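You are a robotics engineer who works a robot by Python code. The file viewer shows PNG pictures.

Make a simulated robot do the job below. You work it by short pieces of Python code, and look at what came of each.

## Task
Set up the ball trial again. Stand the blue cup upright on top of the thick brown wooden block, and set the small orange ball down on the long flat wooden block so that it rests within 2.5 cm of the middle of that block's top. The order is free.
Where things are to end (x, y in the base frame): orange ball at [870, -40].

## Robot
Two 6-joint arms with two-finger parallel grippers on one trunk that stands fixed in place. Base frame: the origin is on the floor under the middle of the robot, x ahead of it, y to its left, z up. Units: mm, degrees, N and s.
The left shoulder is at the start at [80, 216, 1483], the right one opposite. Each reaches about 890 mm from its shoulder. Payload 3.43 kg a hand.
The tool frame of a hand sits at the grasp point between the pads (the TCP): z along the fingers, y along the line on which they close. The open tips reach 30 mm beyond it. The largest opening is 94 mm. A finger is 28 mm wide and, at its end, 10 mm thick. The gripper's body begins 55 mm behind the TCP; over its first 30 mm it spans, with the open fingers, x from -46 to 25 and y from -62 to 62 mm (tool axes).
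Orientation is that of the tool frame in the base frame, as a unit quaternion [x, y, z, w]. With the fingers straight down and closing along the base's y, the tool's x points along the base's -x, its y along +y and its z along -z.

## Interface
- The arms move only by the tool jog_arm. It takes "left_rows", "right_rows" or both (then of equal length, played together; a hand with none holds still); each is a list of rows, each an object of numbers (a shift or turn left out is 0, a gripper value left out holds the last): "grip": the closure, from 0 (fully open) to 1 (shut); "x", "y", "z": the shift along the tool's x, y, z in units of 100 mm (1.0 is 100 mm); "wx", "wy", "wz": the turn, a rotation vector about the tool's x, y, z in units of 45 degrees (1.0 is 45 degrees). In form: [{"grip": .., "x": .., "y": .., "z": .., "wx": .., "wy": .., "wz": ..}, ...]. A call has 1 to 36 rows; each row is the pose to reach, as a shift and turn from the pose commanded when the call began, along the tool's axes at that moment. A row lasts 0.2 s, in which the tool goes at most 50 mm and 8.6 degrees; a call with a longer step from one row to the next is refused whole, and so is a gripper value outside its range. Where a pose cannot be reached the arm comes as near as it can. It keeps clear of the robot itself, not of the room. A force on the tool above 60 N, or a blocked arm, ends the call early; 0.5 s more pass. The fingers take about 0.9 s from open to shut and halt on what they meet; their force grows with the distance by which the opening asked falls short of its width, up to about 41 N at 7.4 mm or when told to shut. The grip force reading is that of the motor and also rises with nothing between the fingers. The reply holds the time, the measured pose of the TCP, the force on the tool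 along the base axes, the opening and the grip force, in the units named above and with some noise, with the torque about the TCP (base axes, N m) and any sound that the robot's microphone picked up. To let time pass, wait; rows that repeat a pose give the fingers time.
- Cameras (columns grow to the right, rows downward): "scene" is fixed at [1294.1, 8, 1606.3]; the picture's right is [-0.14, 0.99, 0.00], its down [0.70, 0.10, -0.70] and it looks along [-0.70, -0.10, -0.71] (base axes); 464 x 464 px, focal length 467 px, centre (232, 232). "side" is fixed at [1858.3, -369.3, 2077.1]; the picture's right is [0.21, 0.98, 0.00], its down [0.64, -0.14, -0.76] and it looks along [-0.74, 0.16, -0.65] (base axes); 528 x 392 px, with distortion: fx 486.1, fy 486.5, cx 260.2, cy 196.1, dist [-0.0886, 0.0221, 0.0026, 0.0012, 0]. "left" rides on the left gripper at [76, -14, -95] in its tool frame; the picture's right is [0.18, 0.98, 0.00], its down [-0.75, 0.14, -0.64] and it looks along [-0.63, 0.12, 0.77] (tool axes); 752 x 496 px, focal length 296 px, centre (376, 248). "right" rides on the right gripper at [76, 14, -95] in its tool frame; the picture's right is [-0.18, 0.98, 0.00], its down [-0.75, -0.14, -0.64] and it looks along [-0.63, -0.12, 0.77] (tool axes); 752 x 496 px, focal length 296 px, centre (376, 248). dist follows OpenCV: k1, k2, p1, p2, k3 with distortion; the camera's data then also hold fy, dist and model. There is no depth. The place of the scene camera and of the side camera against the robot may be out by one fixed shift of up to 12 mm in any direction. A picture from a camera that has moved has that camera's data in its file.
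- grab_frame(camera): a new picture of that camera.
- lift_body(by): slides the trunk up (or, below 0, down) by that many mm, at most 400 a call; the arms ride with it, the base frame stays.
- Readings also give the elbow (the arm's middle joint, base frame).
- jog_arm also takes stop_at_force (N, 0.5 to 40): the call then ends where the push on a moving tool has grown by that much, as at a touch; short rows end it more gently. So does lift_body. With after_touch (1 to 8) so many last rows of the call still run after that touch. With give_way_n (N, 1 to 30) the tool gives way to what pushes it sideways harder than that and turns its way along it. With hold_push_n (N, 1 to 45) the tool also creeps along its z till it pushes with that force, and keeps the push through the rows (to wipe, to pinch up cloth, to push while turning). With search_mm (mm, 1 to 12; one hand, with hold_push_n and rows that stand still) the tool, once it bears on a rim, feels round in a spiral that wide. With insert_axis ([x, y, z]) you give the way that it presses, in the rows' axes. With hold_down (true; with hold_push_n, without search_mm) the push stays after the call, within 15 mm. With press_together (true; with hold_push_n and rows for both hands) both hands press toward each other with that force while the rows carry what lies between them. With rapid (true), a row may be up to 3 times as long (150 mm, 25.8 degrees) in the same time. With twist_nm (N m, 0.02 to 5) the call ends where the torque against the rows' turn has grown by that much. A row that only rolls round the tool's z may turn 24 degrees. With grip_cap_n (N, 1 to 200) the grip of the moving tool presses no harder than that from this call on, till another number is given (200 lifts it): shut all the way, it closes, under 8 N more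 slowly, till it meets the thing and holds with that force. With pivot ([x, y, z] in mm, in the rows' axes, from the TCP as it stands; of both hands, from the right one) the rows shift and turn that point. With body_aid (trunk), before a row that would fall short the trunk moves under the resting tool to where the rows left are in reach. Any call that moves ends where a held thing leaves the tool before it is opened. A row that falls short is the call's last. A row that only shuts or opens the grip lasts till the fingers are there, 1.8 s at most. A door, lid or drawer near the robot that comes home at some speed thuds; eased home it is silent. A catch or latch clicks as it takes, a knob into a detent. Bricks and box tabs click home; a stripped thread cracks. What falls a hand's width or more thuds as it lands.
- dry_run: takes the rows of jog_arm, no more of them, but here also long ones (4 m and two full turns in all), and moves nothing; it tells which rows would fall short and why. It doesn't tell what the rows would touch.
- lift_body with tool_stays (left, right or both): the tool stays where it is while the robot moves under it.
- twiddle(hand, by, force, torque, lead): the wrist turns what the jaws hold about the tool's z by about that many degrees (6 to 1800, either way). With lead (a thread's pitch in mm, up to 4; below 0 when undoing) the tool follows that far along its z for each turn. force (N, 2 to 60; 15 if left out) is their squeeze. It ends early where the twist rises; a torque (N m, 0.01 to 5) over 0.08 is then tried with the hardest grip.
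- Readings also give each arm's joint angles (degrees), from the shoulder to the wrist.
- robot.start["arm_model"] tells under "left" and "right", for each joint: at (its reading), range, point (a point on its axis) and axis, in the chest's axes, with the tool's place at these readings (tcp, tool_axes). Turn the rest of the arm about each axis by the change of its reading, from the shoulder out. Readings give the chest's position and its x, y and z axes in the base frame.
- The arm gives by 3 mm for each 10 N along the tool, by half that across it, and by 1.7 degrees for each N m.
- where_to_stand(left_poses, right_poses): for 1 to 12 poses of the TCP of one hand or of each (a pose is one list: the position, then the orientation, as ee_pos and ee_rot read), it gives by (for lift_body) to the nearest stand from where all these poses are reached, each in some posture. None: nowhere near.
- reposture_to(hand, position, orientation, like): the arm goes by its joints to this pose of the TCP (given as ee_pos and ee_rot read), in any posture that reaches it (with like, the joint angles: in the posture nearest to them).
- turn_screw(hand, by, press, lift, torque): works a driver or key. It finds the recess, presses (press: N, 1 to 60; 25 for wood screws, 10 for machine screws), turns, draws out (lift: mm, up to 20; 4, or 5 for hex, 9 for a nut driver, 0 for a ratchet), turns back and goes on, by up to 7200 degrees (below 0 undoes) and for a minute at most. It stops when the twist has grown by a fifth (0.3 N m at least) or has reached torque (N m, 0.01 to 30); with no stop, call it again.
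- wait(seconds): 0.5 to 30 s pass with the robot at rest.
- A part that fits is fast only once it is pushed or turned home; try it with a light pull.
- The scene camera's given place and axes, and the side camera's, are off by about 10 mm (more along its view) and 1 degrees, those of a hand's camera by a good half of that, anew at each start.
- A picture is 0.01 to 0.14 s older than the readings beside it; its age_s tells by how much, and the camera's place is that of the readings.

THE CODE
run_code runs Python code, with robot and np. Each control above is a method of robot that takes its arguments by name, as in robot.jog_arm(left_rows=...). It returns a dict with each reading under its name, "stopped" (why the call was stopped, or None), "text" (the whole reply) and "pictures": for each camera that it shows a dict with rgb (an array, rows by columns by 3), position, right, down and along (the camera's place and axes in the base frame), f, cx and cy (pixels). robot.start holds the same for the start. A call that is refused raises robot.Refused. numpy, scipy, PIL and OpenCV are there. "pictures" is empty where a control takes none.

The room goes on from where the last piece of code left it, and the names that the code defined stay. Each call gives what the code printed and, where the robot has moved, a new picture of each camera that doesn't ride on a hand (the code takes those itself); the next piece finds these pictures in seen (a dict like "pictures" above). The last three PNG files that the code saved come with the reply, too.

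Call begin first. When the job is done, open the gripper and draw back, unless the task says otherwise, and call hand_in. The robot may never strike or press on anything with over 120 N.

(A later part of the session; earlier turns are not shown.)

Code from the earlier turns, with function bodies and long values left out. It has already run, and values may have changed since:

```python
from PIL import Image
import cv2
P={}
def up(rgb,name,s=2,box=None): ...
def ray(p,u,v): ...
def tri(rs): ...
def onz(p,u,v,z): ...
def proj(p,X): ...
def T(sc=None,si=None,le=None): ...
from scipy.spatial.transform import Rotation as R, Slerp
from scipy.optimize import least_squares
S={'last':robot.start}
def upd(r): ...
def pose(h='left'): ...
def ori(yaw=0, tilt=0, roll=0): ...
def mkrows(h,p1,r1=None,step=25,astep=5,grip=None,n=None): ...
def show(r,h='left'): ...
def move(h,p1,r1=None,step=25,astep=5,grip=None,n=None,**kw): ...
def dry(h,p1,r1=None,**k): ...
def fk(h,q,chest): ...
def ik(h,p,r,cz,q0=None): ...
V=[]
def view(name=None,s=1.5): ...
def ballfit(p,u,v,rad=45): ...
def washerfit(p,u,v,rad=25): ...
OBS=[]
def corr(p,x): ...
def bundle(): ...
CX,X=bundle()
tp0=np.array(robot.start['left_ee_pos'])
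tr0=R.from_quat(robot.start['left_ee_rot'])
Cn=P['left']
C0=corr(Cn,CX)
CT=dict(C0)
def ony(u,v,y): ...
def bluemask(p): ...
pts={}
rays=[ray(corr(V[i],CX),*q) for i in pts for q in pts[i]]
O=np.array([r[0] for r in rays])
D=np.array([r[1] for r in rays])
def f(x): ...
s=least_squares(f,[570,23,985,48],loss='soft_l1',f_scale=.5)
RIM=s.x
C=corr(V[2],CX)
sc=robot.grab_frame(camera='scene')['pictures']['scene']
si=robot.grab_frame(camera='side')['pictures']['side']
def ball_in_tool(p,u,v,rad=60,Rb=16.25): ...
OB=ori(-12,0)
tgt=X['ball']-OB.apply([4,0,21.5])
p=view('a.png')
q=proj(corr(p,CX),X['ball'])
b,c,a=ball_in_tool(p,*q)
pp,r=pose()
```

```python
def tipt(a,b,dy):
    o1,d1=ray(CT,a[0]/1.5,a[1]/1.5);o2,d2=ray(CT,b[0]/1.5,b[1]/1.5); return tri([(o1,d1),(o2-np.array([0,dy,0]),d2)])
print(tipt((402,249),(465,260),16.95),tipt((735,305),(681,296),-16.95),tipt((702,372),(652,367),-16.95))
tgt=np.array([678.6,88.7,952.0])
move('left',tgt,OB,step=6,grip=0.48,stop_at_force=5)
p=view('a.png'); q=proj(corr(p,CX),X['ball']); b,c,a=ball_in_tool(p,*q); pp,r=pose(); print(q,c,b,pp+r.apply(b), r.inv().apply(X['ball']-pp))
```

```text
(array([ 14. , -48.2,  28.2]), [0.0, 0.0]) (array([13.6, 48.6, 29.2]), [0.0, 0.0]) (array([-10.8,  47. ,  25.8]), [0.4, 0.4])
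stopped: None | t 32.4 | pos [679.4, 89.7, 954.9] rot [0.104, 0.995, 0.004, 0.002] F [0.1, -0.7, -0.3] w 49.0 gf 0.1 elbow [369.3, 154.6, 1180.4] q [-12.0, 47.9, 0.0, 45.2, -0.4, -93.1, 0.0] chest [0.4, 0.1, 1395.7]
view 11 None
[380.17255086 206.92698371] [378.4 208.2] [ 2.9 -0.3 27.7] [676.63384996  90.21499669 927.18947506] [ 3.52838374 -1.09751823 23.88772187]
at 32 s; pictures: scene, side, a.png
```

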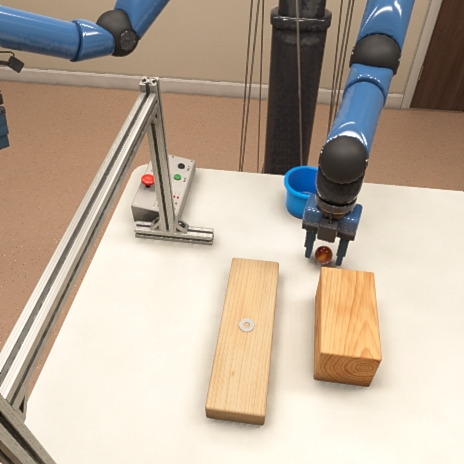

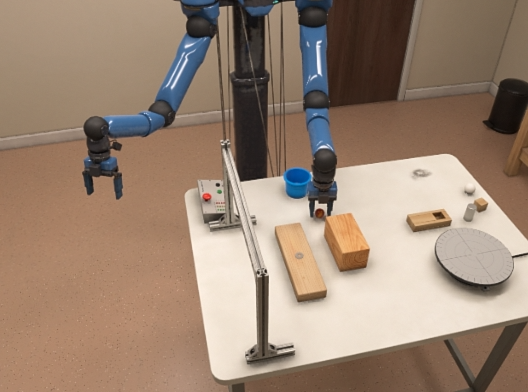

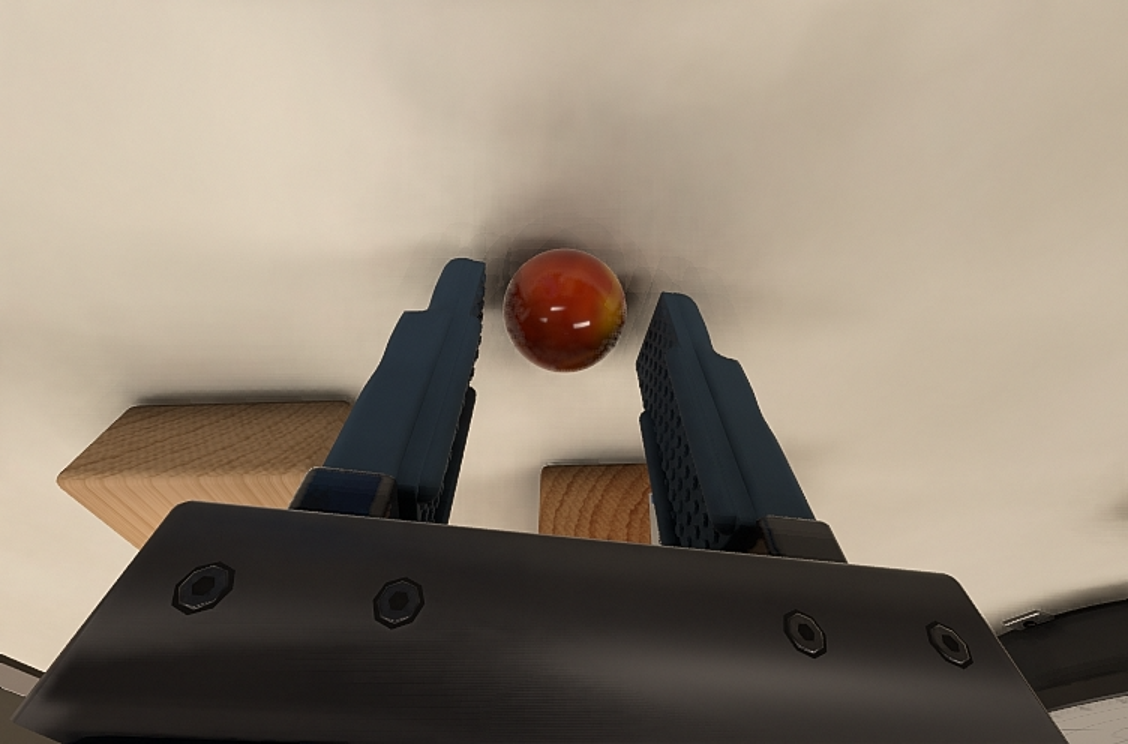

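```python
def rel(h,d,n=3,grip=None,**kw):
    p,r=pose(h); return move(h,p+np.array(d,float),r,n=n,grip=grip,**kw)
rel('left',[0,-0.5,-3.5],stop_at_force=5)
r=upd(robot.jog_arm(left_rows=[{'grip':0.54},{'grip':0.58},{'grip':0.61},{'grip':0.64},{'grip':1.0},{'grip':1.0},{'grip':1.0}],grip_cap_n=12)); show(r)
p=view('a.png'); GP=pose(); print(GP[1].inv().apply(X['ball']-GP[0]))
rel('left',[0,0,40],n=6)
p=view('b.png')
```

```text
stopped: None | t 33.5 | pos [680.9, 88.0, 950.8] rot [0.104, 0.995, 0.005, 0.002] F [0.6, 0.3, -0.3] w 49.0 gf 0.1 elbow [367.5, 156.1, 1180.5] q [-12.1, 48.1, 0.0, 44.2, -0.4, -92.3, 0.1] chest [0.4, -0.0, 1395.7]
stopped: None | t 35.7 | pos [681.0, 88.2, 950.8] rot [0.105, 0.994, 0.005, -0.001] F [-0.1, 0.6, -0.1] w 34.4 gf 9.8 elbow [369.5, 152.0, 1181.8] q [-12.1, 48.2, 0.0, 43.9, -0.5, -92.3, 0.1] chest [0.6, -0.0, 1395.7]
view 12 None
[ 5.26907111  0.0344973  19.82443973]
stopped: None | t 37.3 | pos [680.7, 90.1, 989.8] rot [0.105, 0.994, 0.005, -0.001] F [-0.3, -0.6, -0.3] w 34.4 gf 9.8 elbow [366.9, 154.1, 1184.2] q [-12.0, 48.0, 0.0, 51.3, -0.5, -99.5, -0.1] chest [0.4, -0.0, 1395.7]
view 13 None
at 37 s; pictures: scene, side, a.png, b.png
```

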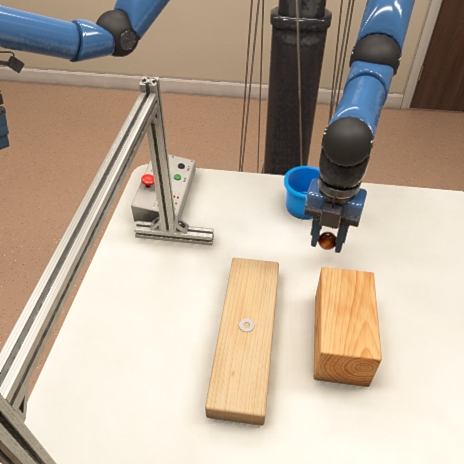

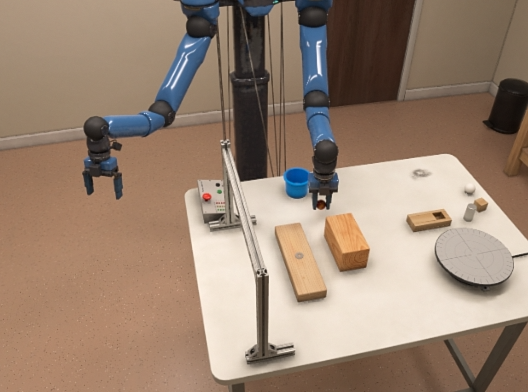

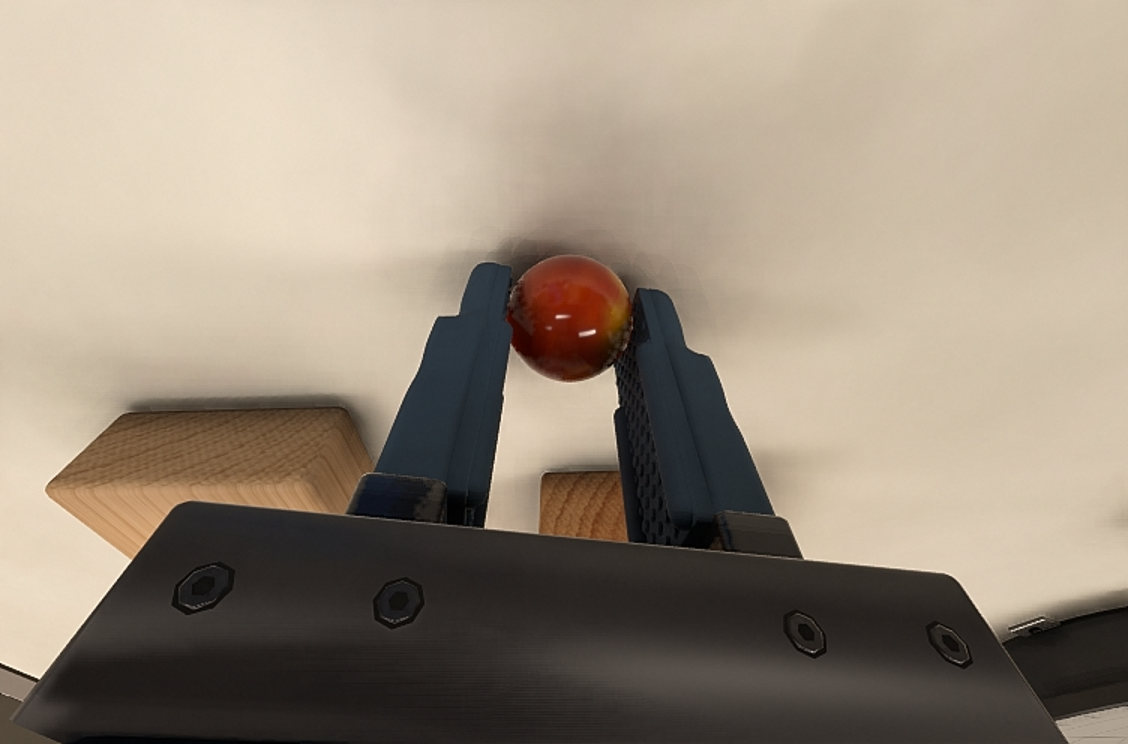

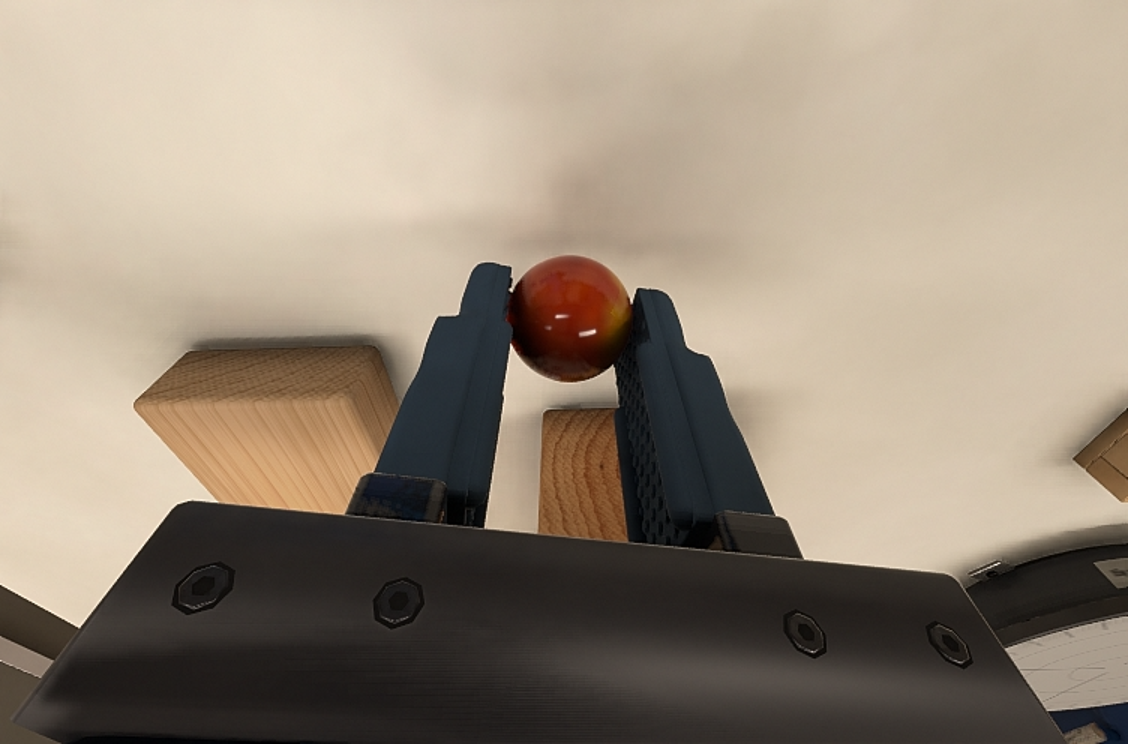

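```python
BT=np.array([5.3,0,20.0]); OP=ori(-18,45)
for cz in (1260,1235,1210):
    print(cz,ik('left',np.array([871,-39,965])-OP.apply(BT),OP,cz),ik('left',[810,-20,1080],OP,cz))
move('left',[690,70,1080],ori(-14,12),step=20)
move('left',[810,-20,1080],OP,step=20,astep=4)
r=upd(robot.lift_body(by=-165,tool_stays='left')); show(r); show(r,'right')
p=view('a.png')
```

```text
1260 (array([-17.8,  72.9,   0. ,  12.5,   0.2, -39.8,  -0.3]), 3.3, array([ 421.,  106., 1189.]), array([ 719.,   10., 1127.])) (array([-17.8,  58.1,   0. ,  61.5,   0.1, -74.6,  -0.2]), 0.0, array([ 392.,  115., 1100.]), array([ 672.,   25., 1225.]))
1235 (array([-17.8,  73.3,   0. ,  16.4,   0.2, -44.7,  -0.3]), 0.0, array([ 421.,  106., 1166.]), array([ 723.,    9., 1128.])) (array([-17.8,  60.2,   0. ,  61.9,   0.1, -77.1,  -0.2]), 0.0, array([ 397.,  113., 1087.]), array([ 672.,   25., 1225.]))
1210 (array([-17.8,  71.5,   0. ,  24.7,   0.2, -51.2,  -0.3]), 0.0, array([ 419.,  107., 1130.]), array([ 723.,    9., 1128.])) (array([-17.8,  62.5,   0. ,  61.8,   0.1, -79.4,  -0.1]), 0.0, array([ 403.,  111., 1076.]), array([ 672.,   25., 1225.]))
stopped: None | t 39.2 | pos [689.8, 70.6, 1081.1] rot [0.121, 0.987, -0.017, 0.102] F [-0.8, 0.2, -1.2] w 34.4 gf 9.9 elbow [355.0, 150.8, 1168.6] q [-13.2, 45.6, 0.0, 71.9, 0.6, -105.5, -0.4] chest [0.6, -0.0, 1395.7]
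stopped: None | t 41.8 | pos [809.7, -19.4, 1080.3] rot [0.146, 0.912, -0.06, 0.379] F [0.2, -0.7, -1.1] w 34.4 gf 10.4 elbow [368.1, 119.2, 1191.0] q [-17.9, 50.1, 0.0, 52.6, 0.0, -57.4, -0.2] chest [0.6, -0.2, 1395.7]
stopped: None | t 44.9 | pos [809.9, -18.9, 1080.4] rot [0.146, 0.912, -0.06, 0.379] F [-0.7, 0.9, -0.7] w 34.4 gf 9.9 elbow [395.9, 111.8, 1079.4] q [-17.8, 60.5, 0.0, 62.6, 0.1, -77.9, -0.2] chest [1.2, 0.4, 1228.3]
stopped: None | t 44.9 | pos [559.8, -619.0, 915.5] rot [0.214, 0.971, -0.019, 0.101] F [0.0, 0.2, 0.3] w 94.4 gf 0.0 elbow [297.2, -404.6, 1006.0] q [41.2, 46.2, 0.0, 71.0, 3.7, -105.8, -14.9] chest [1.2, 0.4, 1228.3]
view 14 None
at 45 s; pictures: scene, side, a.png
```

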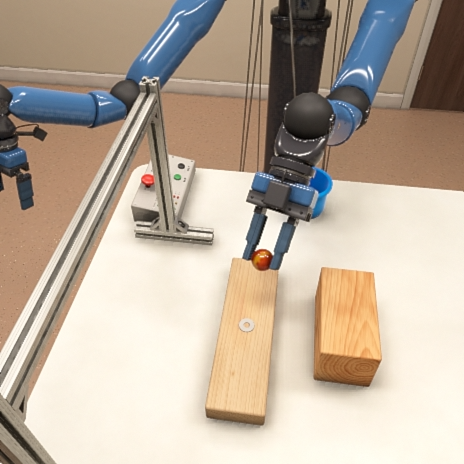

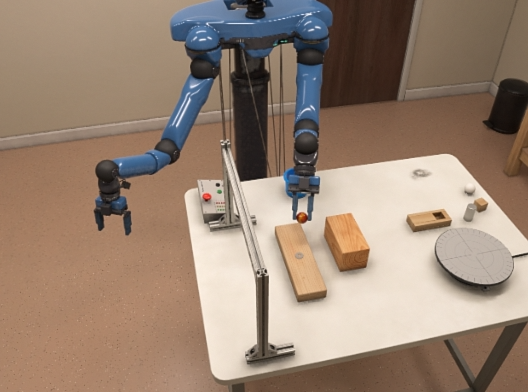

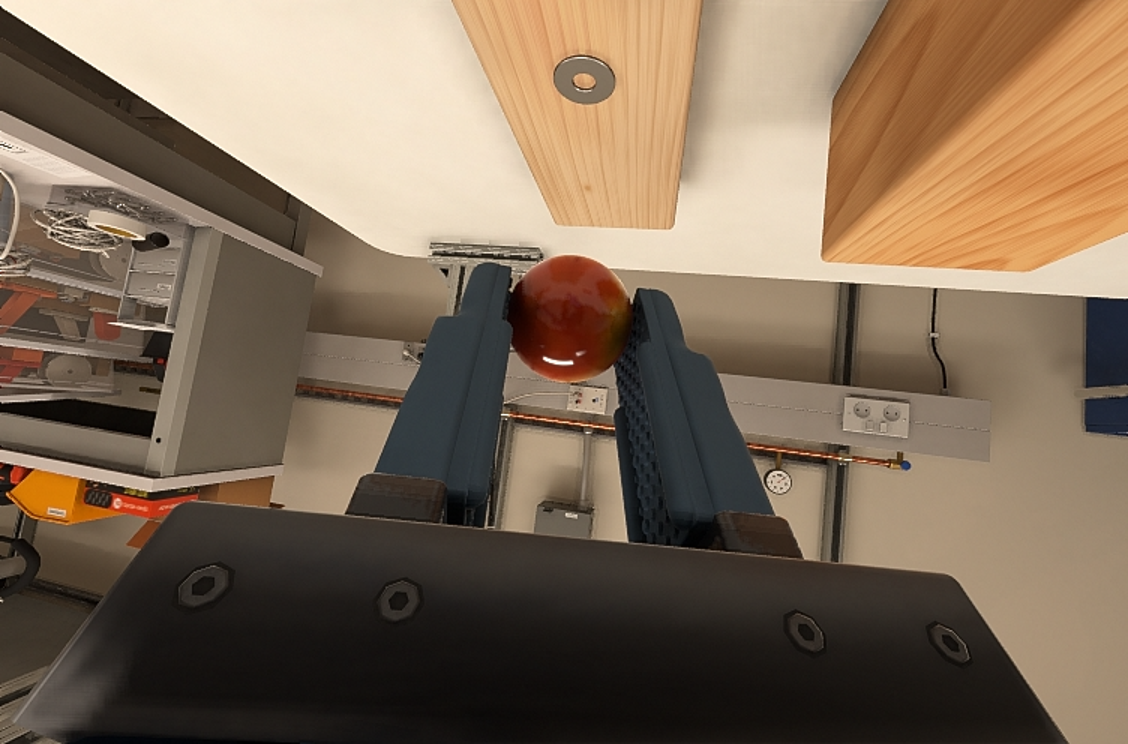

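```python
c,a=washerfit(V[14],584/1.5,80/1.5,28); print(c*1.5,a,proj(corr(V[14],CX),X['washer'])*1.5, onz(corr(V[14],CX),*c,949.7)); OBS.append(('washer',14,c,1.))
r=upd(robot.lift_body(by=-20,tool_stays='left')); show(r)
def ballto(B,**kw): return move('left',np.array(B,float)-OP.apply(BT),OP,**kw)
def ballnow():
    p,r=pose(); return (p+r.apply(BT)).round(1)
ballto([871,-39,1010],step=15); print(ballnow())
p=view('a.png'); q=proj(corr(p,CX),X['washer']); c,a=washerfit(p,*q,32); print(q*1.5,c*1.5,a,onz(corr(p,CX),*c,949.7))
```

```text
[584.47581482  79.34083557] (32.38855743408203, 41.82423782348633) [590.67429252  80.65864515] [870.1 -41.6 949.7]
stopped: None | t 46.0 | pos [810.0, -18.9, 1080.1] rot [0.146, 0.912, -0.06, 0.379] F [0.0, 0.2, -1.6] w 34.4 gf 10.4 elbow [403.6, 110.9, 1072.9] q [-17.8, 62.4, 0.0, 62.4, 0.1, -79.5, -0.2] chest [0.8, 0.2, 1209.1]
stopped: None | t 47.7 | pos [860.9, -37.5, 1027.0] rot [0.141, 0.913, -0.059, 0.379] F [1.7, -0.1, -1.1] w 34.4 gf 10.4 elbow [418.1, 106.2, 1137.4] q [-18.0, 72.6, 0.0, 30.7, -0.4, -58.1, 0.5] chest [1.1, -0.1, 1209.1]
[ 870.8  -40.7 1009.1]
view 15 None
[600.02024219 119.21184573] [601.27418518 111.06370926] (49.115196228027344, 64.6519546508789) [867.4 -38.4 949.7]
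at 48 s; pictures: scene, side, a.png
```

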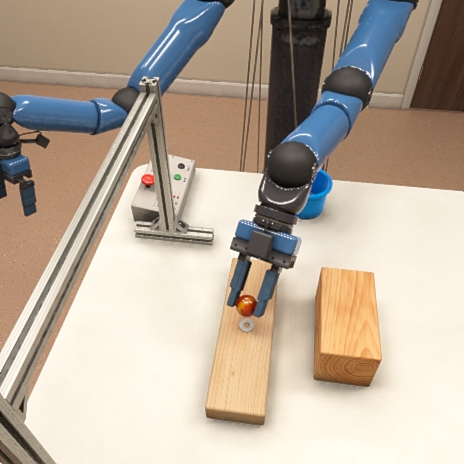

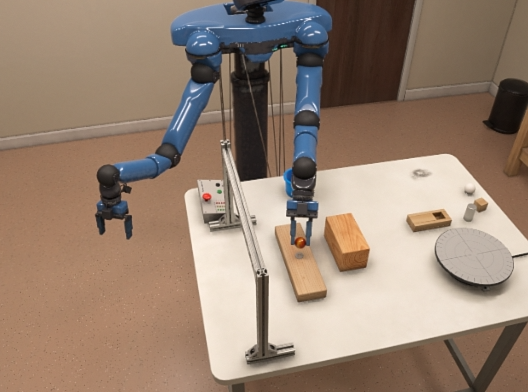

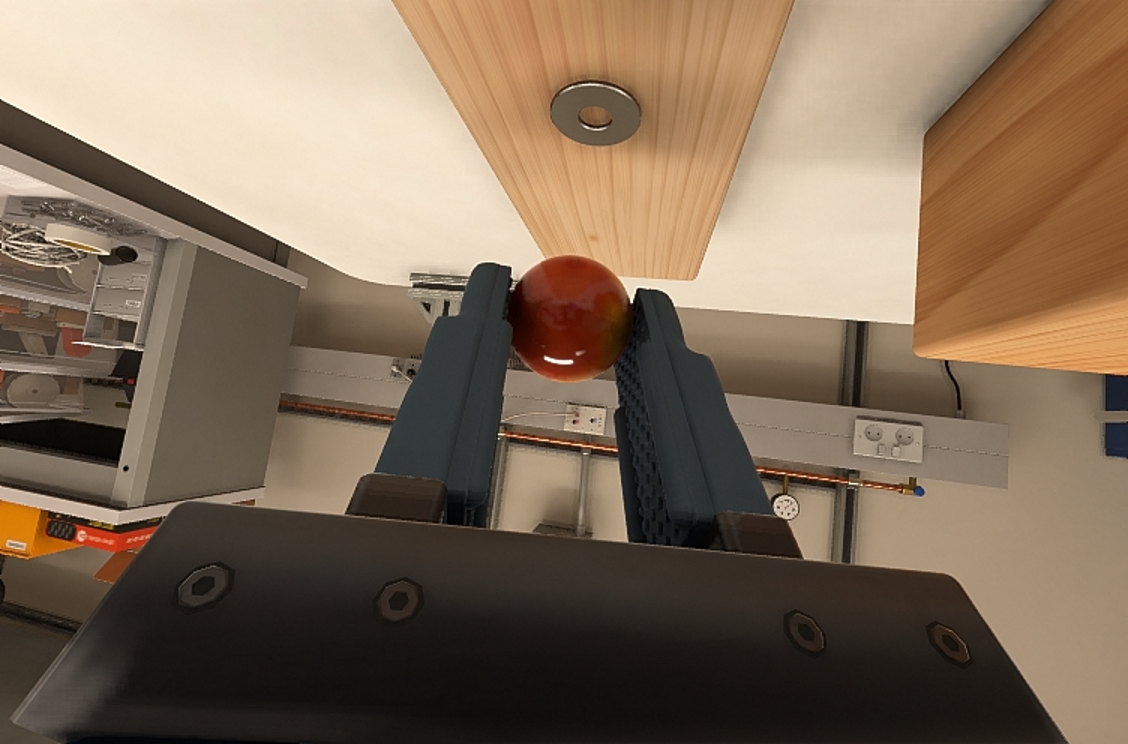

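```python
def washer2(p,u,v,rad,z=949.7):
    H,W,_=p['rgb'].shape
    hsv=cv2.cvtColor(p['rgb'],cv2.COLOR_RGB2HSV); yy,xx=np.mgrid[:H,:W]
    m=((hsv[...,1]<80)&((xx-u)**2+(yy-v)**2<rad**2)).astype(np.uint8)
    m=cv2.morphologyEx(m,cv2.MORPH_OPEN,np.ones((3,3),np.uint8))
    c=max(cv2.findContours(m,cv2.RETR_EXTERNAL,cv2.CHAIN_APPROX_NONE)[0],key=cv2.contourArea)[:,0,:]+.5
    C=corr(p,CX); Q=np.array([onz(C,*q,z) for q in c])
    s=least_squares(lambda x:np.hypot(Q[:,0]-x[0],Q[:,1]-x[1])-x[2],[871,-39,14],loss='soft_l1',f_scale=.3)
    return s.x.round(2),np.std(s.fun).round(2),proj(C,[s.x[0],s.x[1],z])
print(washer2(V[14],584/1.5,80/1.5,30)); print(washer2(V[15],596/1.5,113/1.5,40))
o,d=ray(CT,571/1.5,318/1.5); print('ball ray',[(o+d*t).round(1) for t in (122,125,128)], 17.5/np.sin(np.arctan(63/1.5/295.5)*0.985))
up(V[15]['rgb'],'a.png',5,(320,40,480,270))
up(seen['scene']['rgb'],'b.png',10,(210,270,290,350))
```

```text
(array([870.86, -41.82,  12.26]), np.float64(0.21), array([389.56842508,  53.83091256]))
(array([ 8.5745e+02, -3.9610e+01,  5.7000e-01]), np.float64(0.11), array([395.49461044,  56.52471466]))
ball ray [array([ 7.8, -0.4, 17. ]), array([ 6.2, -0. , 19.5]), array([ 4.6,  0.3, 22.1])] 126.24377568230014
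at 48 s; pictures: a.png, b.png
```

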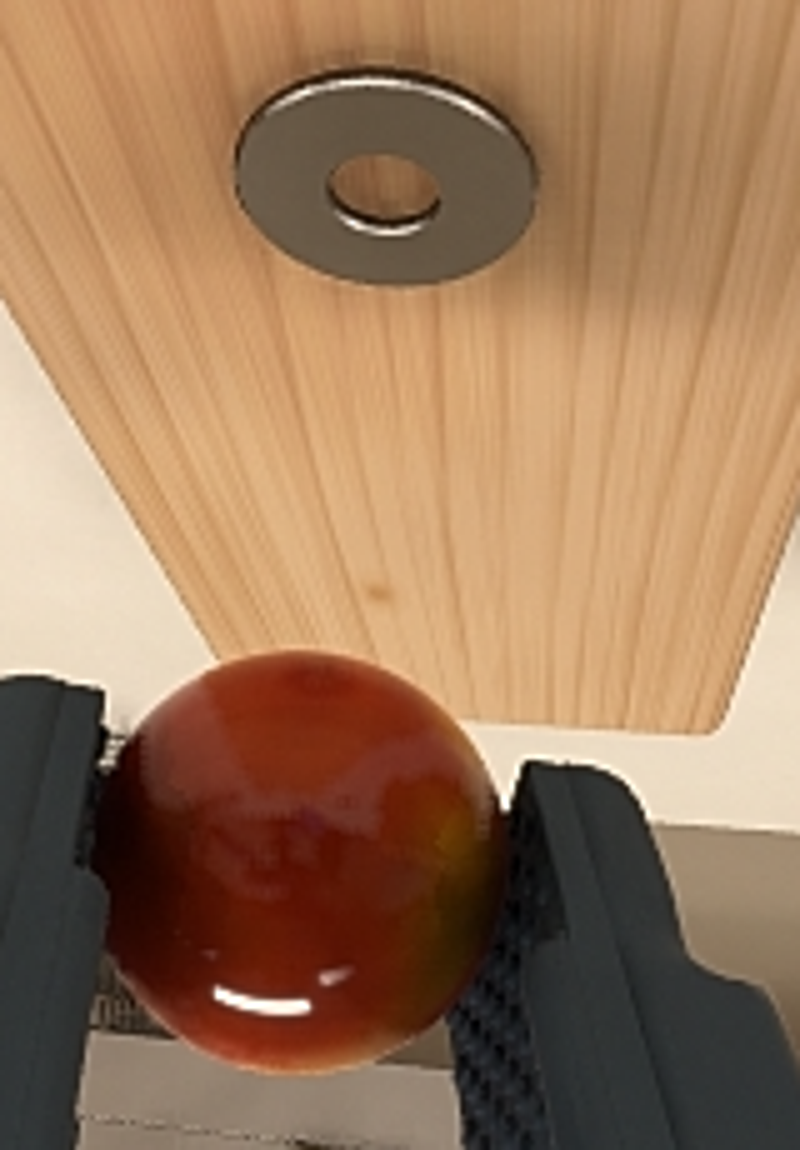

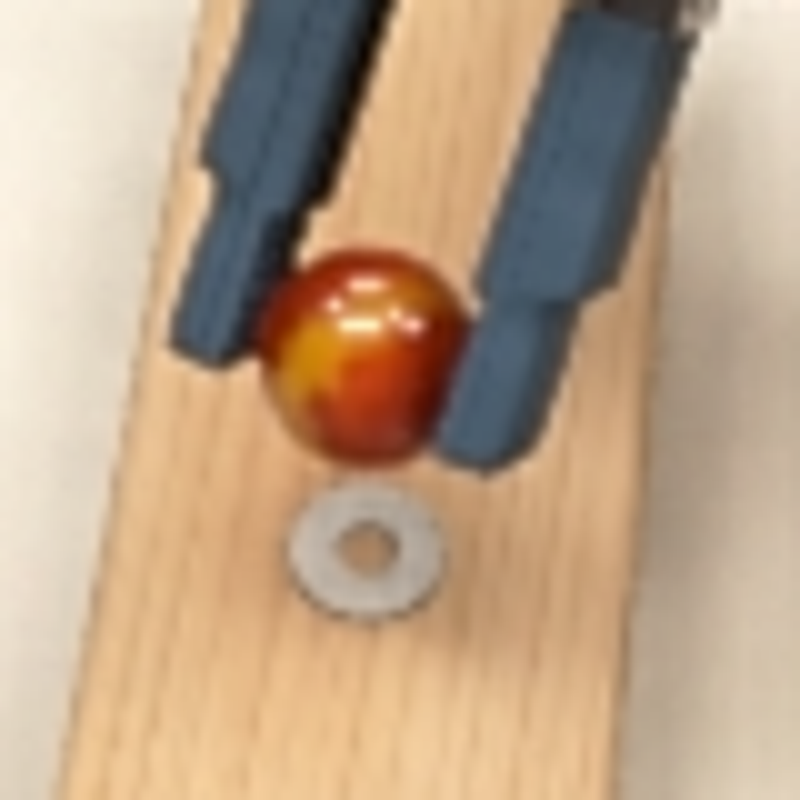

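```python
C=corr(V[15],CX)
print('hole',onz(C,397,79,949.7),[onz(C,320+u/5,40+v/5,949.7) for u,v in[(328,190),(442,198),(383,153),(388,237),(237,178),(538,186),(380,78),(392,286)]])
BT=np.array([5.6,0.1,20.4])
rel('left',[0,1.2,-29],n=6,stop_at_force=4); print(ballnow())
p=view(); q=proj(corr(p,CX),X['washer']); print(q)
up(p['rgb'],'a.png',6,(320,90,480,270))
sc=robot.grab_frame(camera='scene')['pictures']['scene']; up(sc['rgb'],'b.png',10,(210,270,290,350))
```

```text
hole [870.6 -40.4 949.7] [array([869.9, -45.4, 949.7]), array([870.9, -35.4, 949.7]), array([865.3, -40. , 949.7]), array([876.3, -40.7, 949.7]), array([868.4, -53.4, 949.7]), array([869.4, -27.1, 949.7]), array([857. , -39.4, 949.7]), array([883.5, -41.1, 949.7])]
stopped: None | t 50.0 | pos [859.4, -35.1, 1000.3] rot [0.141, 0.913, -0.059, 0.379] F [0.3, -0.7, -0.5] w 34.4 gf 10.3 elbow [415.2, 107.6, 1126.0] q [-17.9, 70.9, 0.0, 29.2, -0.4, -55.0, 0.4] chest [1.1, 0.0, 1209.1]
[869.4 -38.2 981.9]
view 16 None
[387.1061101 135.460379 ]
at 50 s; pictures: scene, side, a.png, b.png
```

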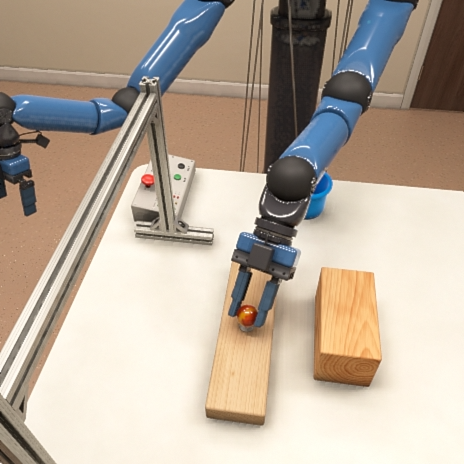

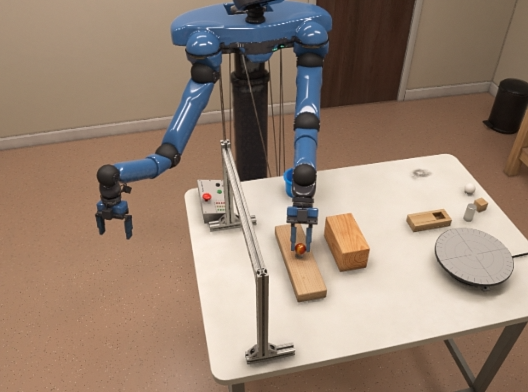

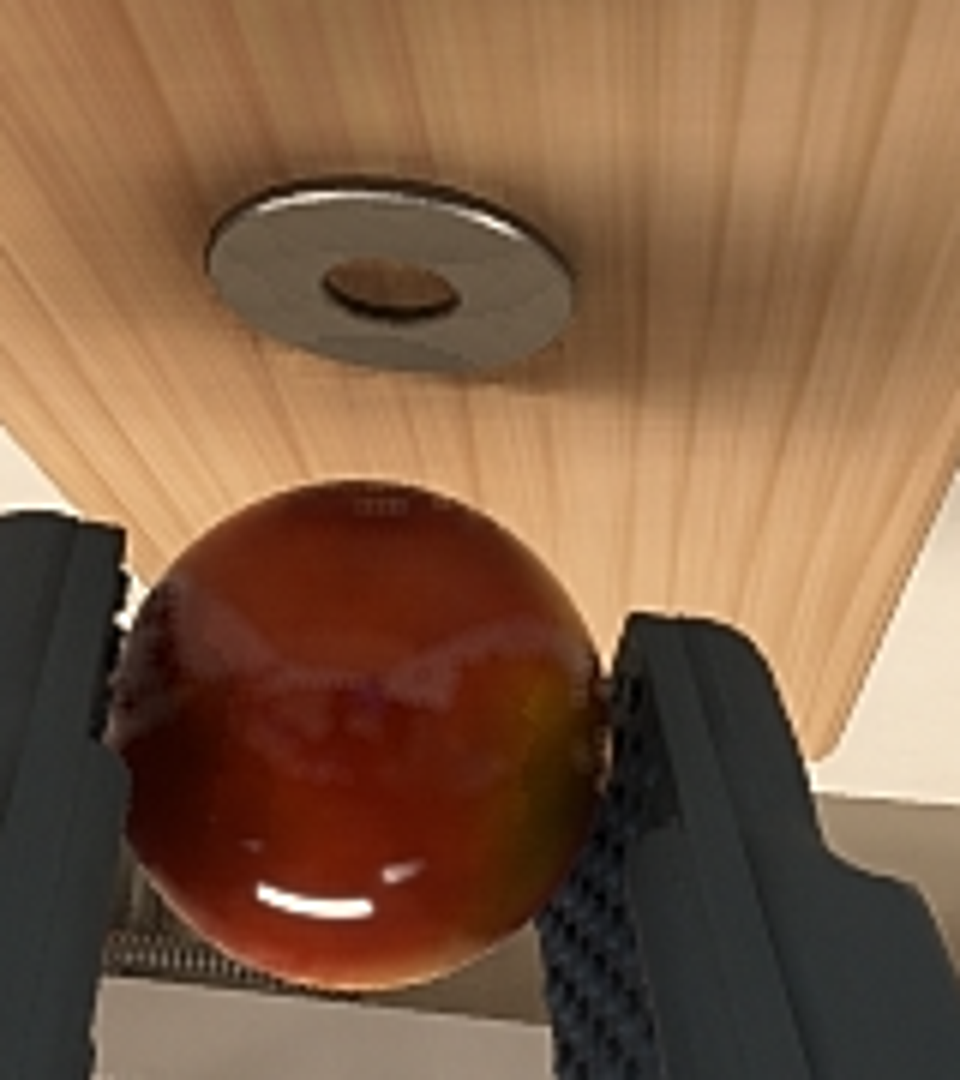

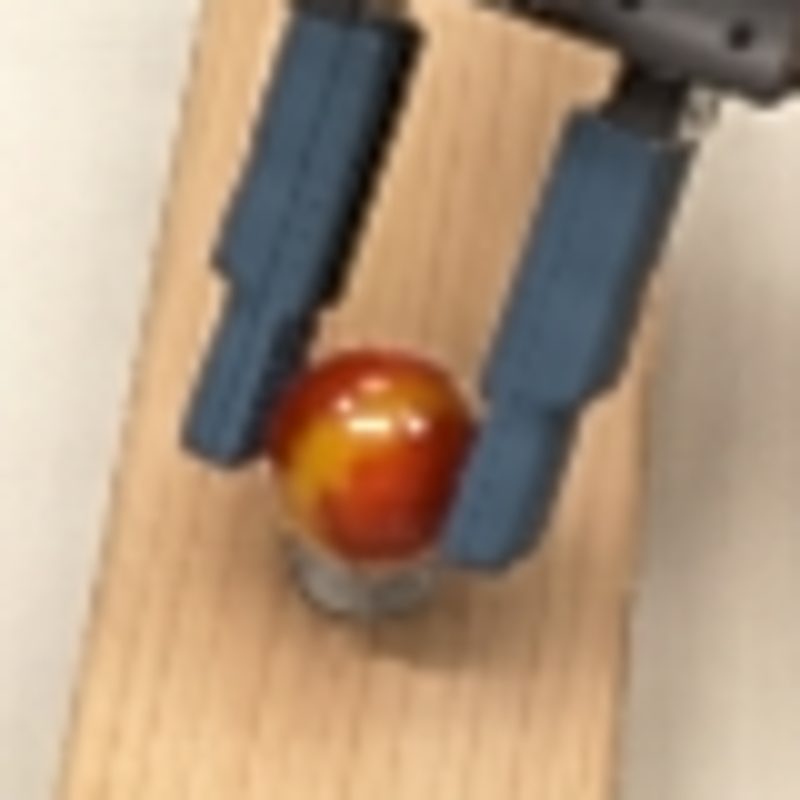

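```python
hp={14:(389.6,54.0),15:(397,79),16:(320+392/6,90+290/6)}
print(tri([ray(corr(V[i],CX),*c) for i,c in hp.items()]))
for z in (948,949.7,951):
    print(z,[onz(corr(V[i],CX),*c,z) for i,c in hp.items()],[round(float(np.linalg.norm(onz(corr(V[i],CX),*a,z)-onz(corr(V[i],CX),*b,z))),1) for i,a,b in[(15,(320+237/5,40+178/5),(320+538/5,40+186/5)),(16,(320+207/6,90+262/6),(320+577/6,90+295/6))]])
# scene camera: relative check
Wb=np.array([870.6,-40.2,949.7]); off=np.array([246.8,324.8])-proj(P['scene'],Wb)
for B,px in(([870.8,-40.7,1008.6],(246.8,305.7)),([869.4,-38.2,981.9],(247.5,315.6))):
    print(proj(P['scene'],B)+off,px,onz(P['scene'],*(np.array(px)-off),B[2]))
```

```text
(array([866.2, -39.6, 953.3]), [1.1, 0.4, 0.9])
948 [array([873. , -42.3, 948. ]), array([872.9, -40.9, 948. ]), array([876.9, -41. , 948. ])] [26.8, 27.8]
949.7 [array([871. , -41.8, 949.7]), array([870.6, -40.4, 949.7]), array([873.5, -40.2, 949.7])] [26.3, 27.0]
951 [array([869.4, -41.4, 951. ]), array([868.8, -40.1, 951. ]), array([870.9, -39.7, 951. ])] [25.9, 26.4]
[246.91422583 303.76979546] (246.8, 305.7) [ 874.4  -40.4 1008.6]
[248.38210476 313.08512177] (247.5, 315.6) [874.3 -39.  981.9]
at 50 s; pictures: none, as the robot has not moved
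```

```python
def reloff(i,hpx,bscene,wscene=(246.8,324.8)):
    # tool pose from the picture's own camera pose
    p=V[i]; Mc=np.array([p['right'],p['down'],p['along']]).T; M0=np.array([Cn['right'],Cn['down'],Cn['along']]).T
    Rr=Mc@M0.T; B=p['position']+Rr@(tp0+tr0.apply(BT)-Cn['position'])
    C=corr(p,CX)
    def f(d): return np.r_[(proj(C,B+d)-hpx)/1.5,((proj(P['scene'],B+d)-proj(P['scene'],B))-(np.array(wscene)-bscene))/.3]
    s=least_squares(f,[0,0,-30]); return B.round(1),s.x.round(1),(B+s.x).round(1),s.fun.round(1)
print(reloff(15,hp[15],(246.8,305.7))); print(reloff(16,hp[16],(247.5,315.6)))
```

```text
(array([ 871.6,  -40.2, 1009.5]), array([ -3.4,   0.3, -58.1]), array([868.2, -39.9, 951.4]), array([ 0., -0., -0., -0.]))
(array([872.2, -37.8, 983.2]), array([ -3.2,  -1.2, -31.2]), array([869. , -39.1, 951.9]), array([ 0.3, -0. , -0.2, -0.1]))
at 50 s; pictures: none, as the robot has not moved
```

```python
r=upd(robot.wait(seconds=0.5)); show(r); print(ballnow())
rel('left',[-3.2,-1.3,-10],n=4,stop_at_force=3); print(ballnow())
r=upd(robot.wait(seconds=0.5)); print(ballnow(),r['left_mean force'])
p=view(); up(p['rgb'],'a.png',6,(320,90,480,270))
sc=robot.grab_frame(camera='scene')['pictures']['scene']; up(sc['rgb'],'b.png',10,(210,270,290,350))
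```

```text
stopped: None | t 50.5 | pos [859.4, -35.1, 1000.3] rot [0.141, 0.913, -0.059, 0.379] F [-0.3, 0.0, -0.8] w 34.4 gf 10.7 elbow [415.2, 107.6, 1126.0] q [-17.9, 71.0, 0.0, 29.2, -0.4, -55.0, 0.4] chest [1.1, 0.0, 1209.1]
[869.4 -38.2 981.9]
stopped: None | t 51.6 | pos [857.2, -35.5, 989.6] rot [0.141, 0.913, -0.059, 0.379] F [-0.2, 0.3, -1.4] w 34.4 gf 10.2 elbow [413.1, 104.7, 1116.5] q [-18.0, 69.4, 0.0, 30.6, -0.5, -54.9, 0.6] chest [1.1, 0.0, 1209.1]
[867.2 -38.6 971.2]
[867.2 -38.4 971.5] [0.3, 0.08, -0.6]
view 17 None
at 52 s; pictures: scene, side, a.png, b.png
```

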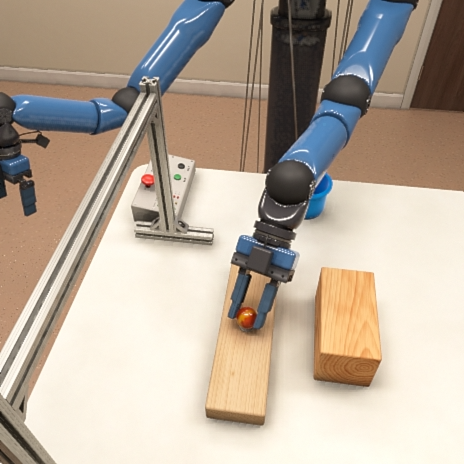

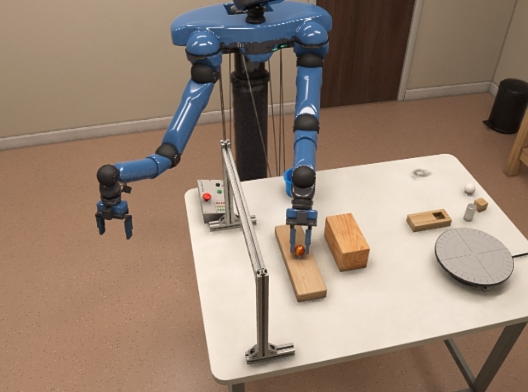

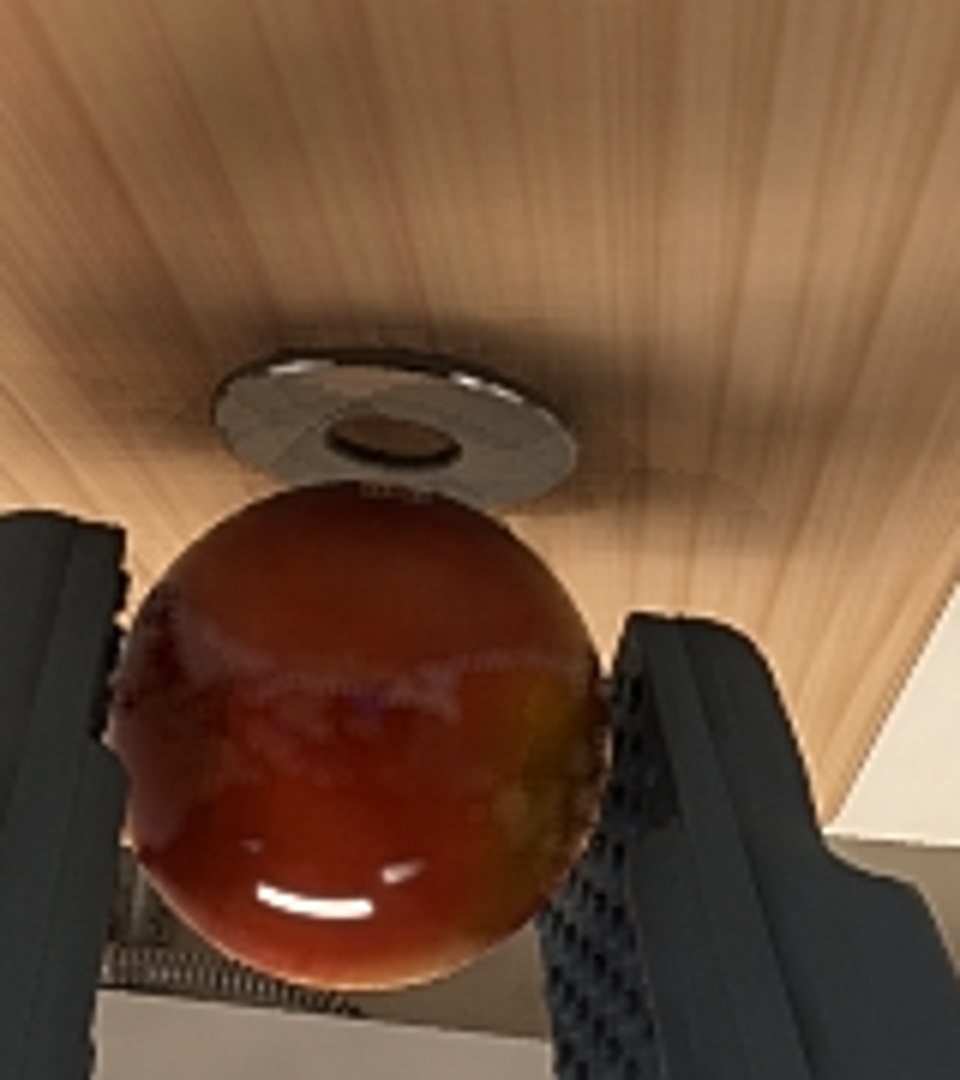

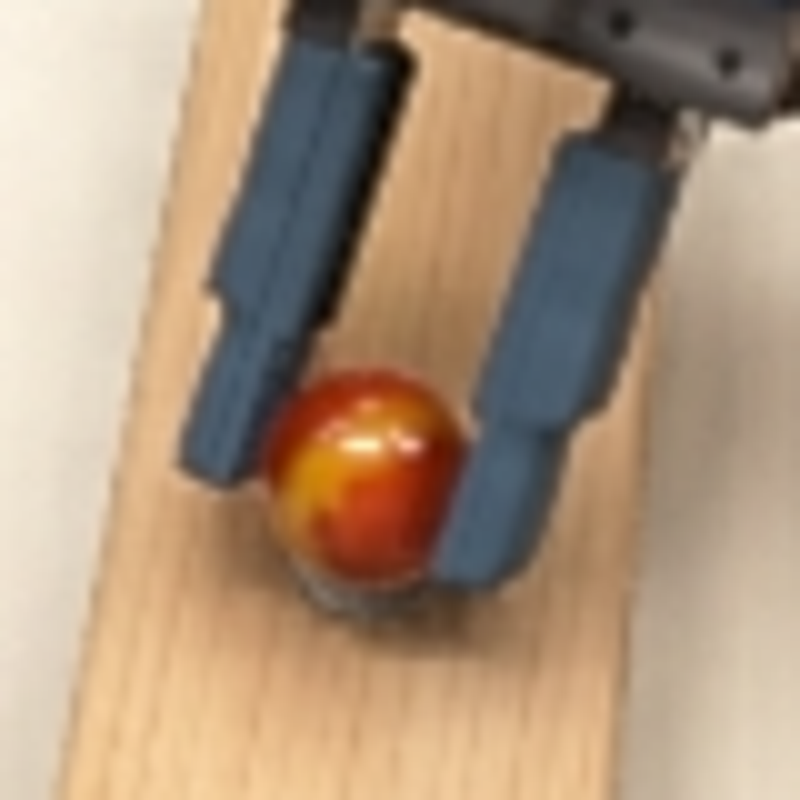

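```python
B,d,W,res=reloff(17,(320+394/6,90+442/6),(210+36.9,270+47.7)); print(B,d,W,res)
if np.hypot(*d[:2])<2.2:
    r=rel('left',[d[0]*.7,d[1]*.7,d[2]+16.8-1.5],n=10,stop_at_force=2); print(ballnow())
    r=upd(robot.wait(seconds=0.6)); print(ballnow(),r['left_mean force'])
    p=view(); up(p['rgb'],'a.png',6,(320,90,480,270))
    sc=robot.grab_frame(camera='scene')['pictures']['scene']; up(sc['rgb'],'b.png',10,(210,270,290,350))
```

```text
[868.6 -41.3 972.9] [ -0.5  -0.2 -21.2] [868.1 -41.5 951.8] [ 0.5 -0.  -0.3 -0.1]
stopped: stopped in row 10 (left hand): the force on the tool changed by as much as was asked; the commanded pose now lies on the row's line, as far along as the tool got | t 54.7 | pos [858.0, -36.8, 984.6] rot [0.141, 0.913, -0.059, 0.379] F [0.4, -0.3, -1.1] w 34.4 gf 10.0 elbow [416.0, 105.9, 1114.2] q [-18.1, 69.3, 0.0, 30.1, -0.6, -54.3, 0.7] chest [1.1, 0.0, 1209.1]
[868.  -39.9 966.2]
[866.4 -38.9 966.8] [0.2, -0.36, -0.07]
view 18 None
at 55 s; pictures: scene, side, a.png, b.png
```

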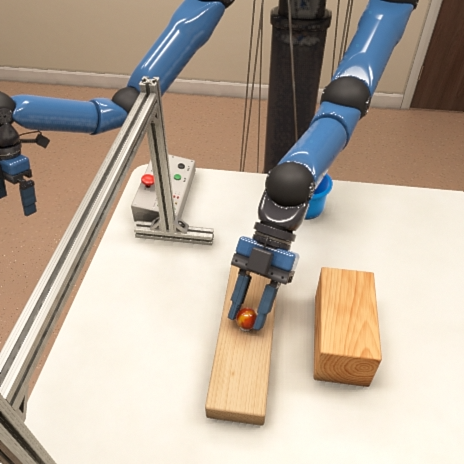

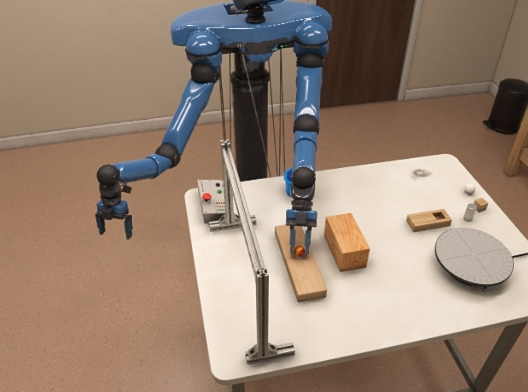

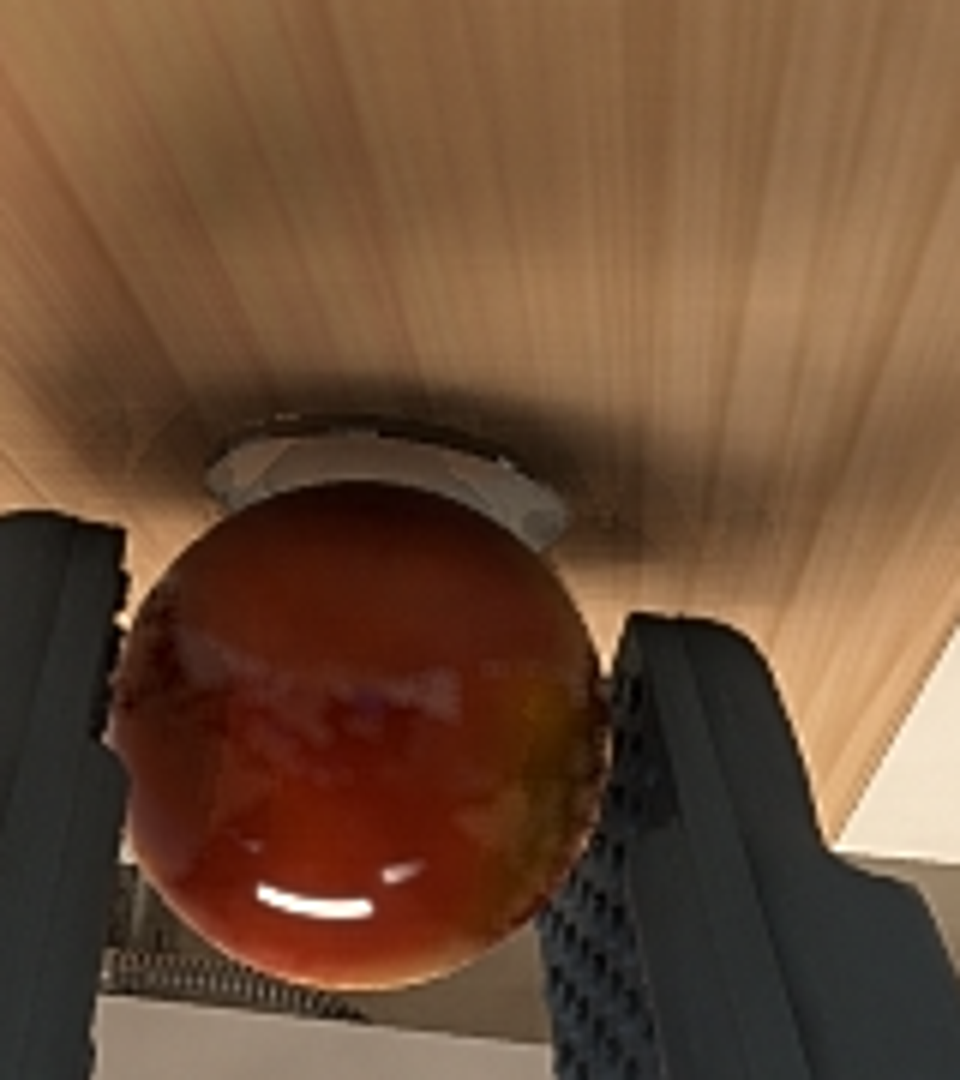

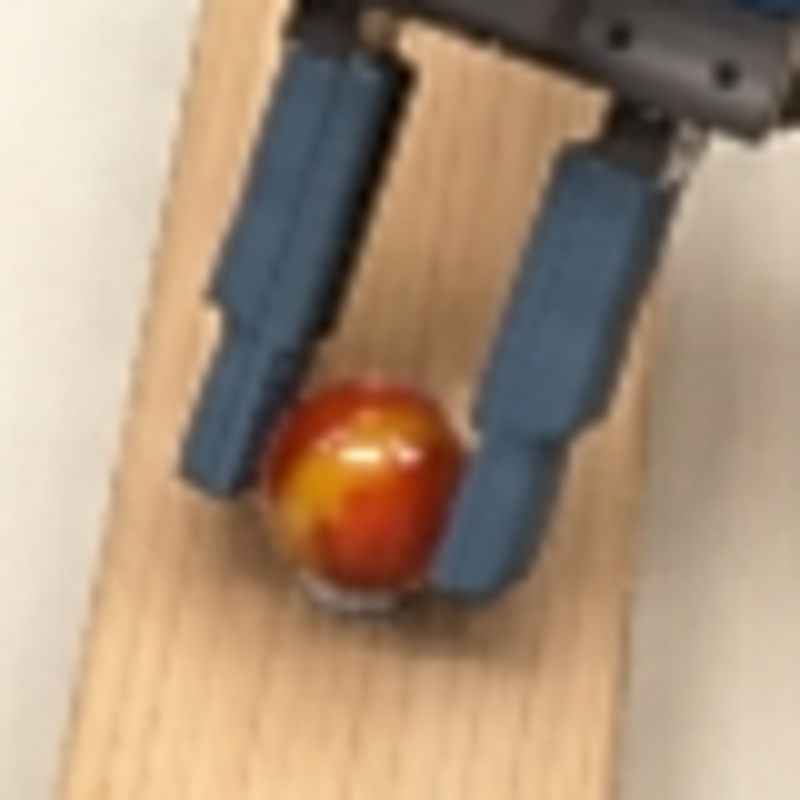

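```python
r=upd(robot.jog_arm(left_rows=[{'grip':g} for g in (0.66,0.645,0.63,0.615,0.6,0.58,0.56,0.53,0.5,0.5)])); show(r)
p=view(); up(p['rgb'],'a.png',5,(300,110,470,280))
r=upd(robot.wait(seconds=2)); show(r)
p=view(); up(p['rgb'],'b.png',5,(300,110,470,280))
```

```text
stopped: None | t 59.5 | pos [856.6, -36.1, 984.7] rot [0.141, 0.913, -0.058, 0.379] F [-0.3, 0.1, 0.3] w 47.3 gf 0.1 elbow [414.3, 106.5, 1113.3] q [-18.1, 69.1, 0.0, 30.4, -0.5, -54.5, 0.6] chest [1.0, 0.1, 1209.1]
view 19 None
stopped: None | t 61.5 | pos [856.5, -36.2, 984.8] rot [0.142, 0.913, -0.058, 0.379] F [-0.1, 0.8, -0.4] w 47.3 gf 0.0 elbow [414.7, 108.5, 1114.3] q [-18.1, 69.1, 0.0, 30.5, -0.5, -54.5, 0.6] chest [1.0, 0.0, 1209.1]
view 20 None
at 62 s; pictures: scene, side, a.png, b.png
```

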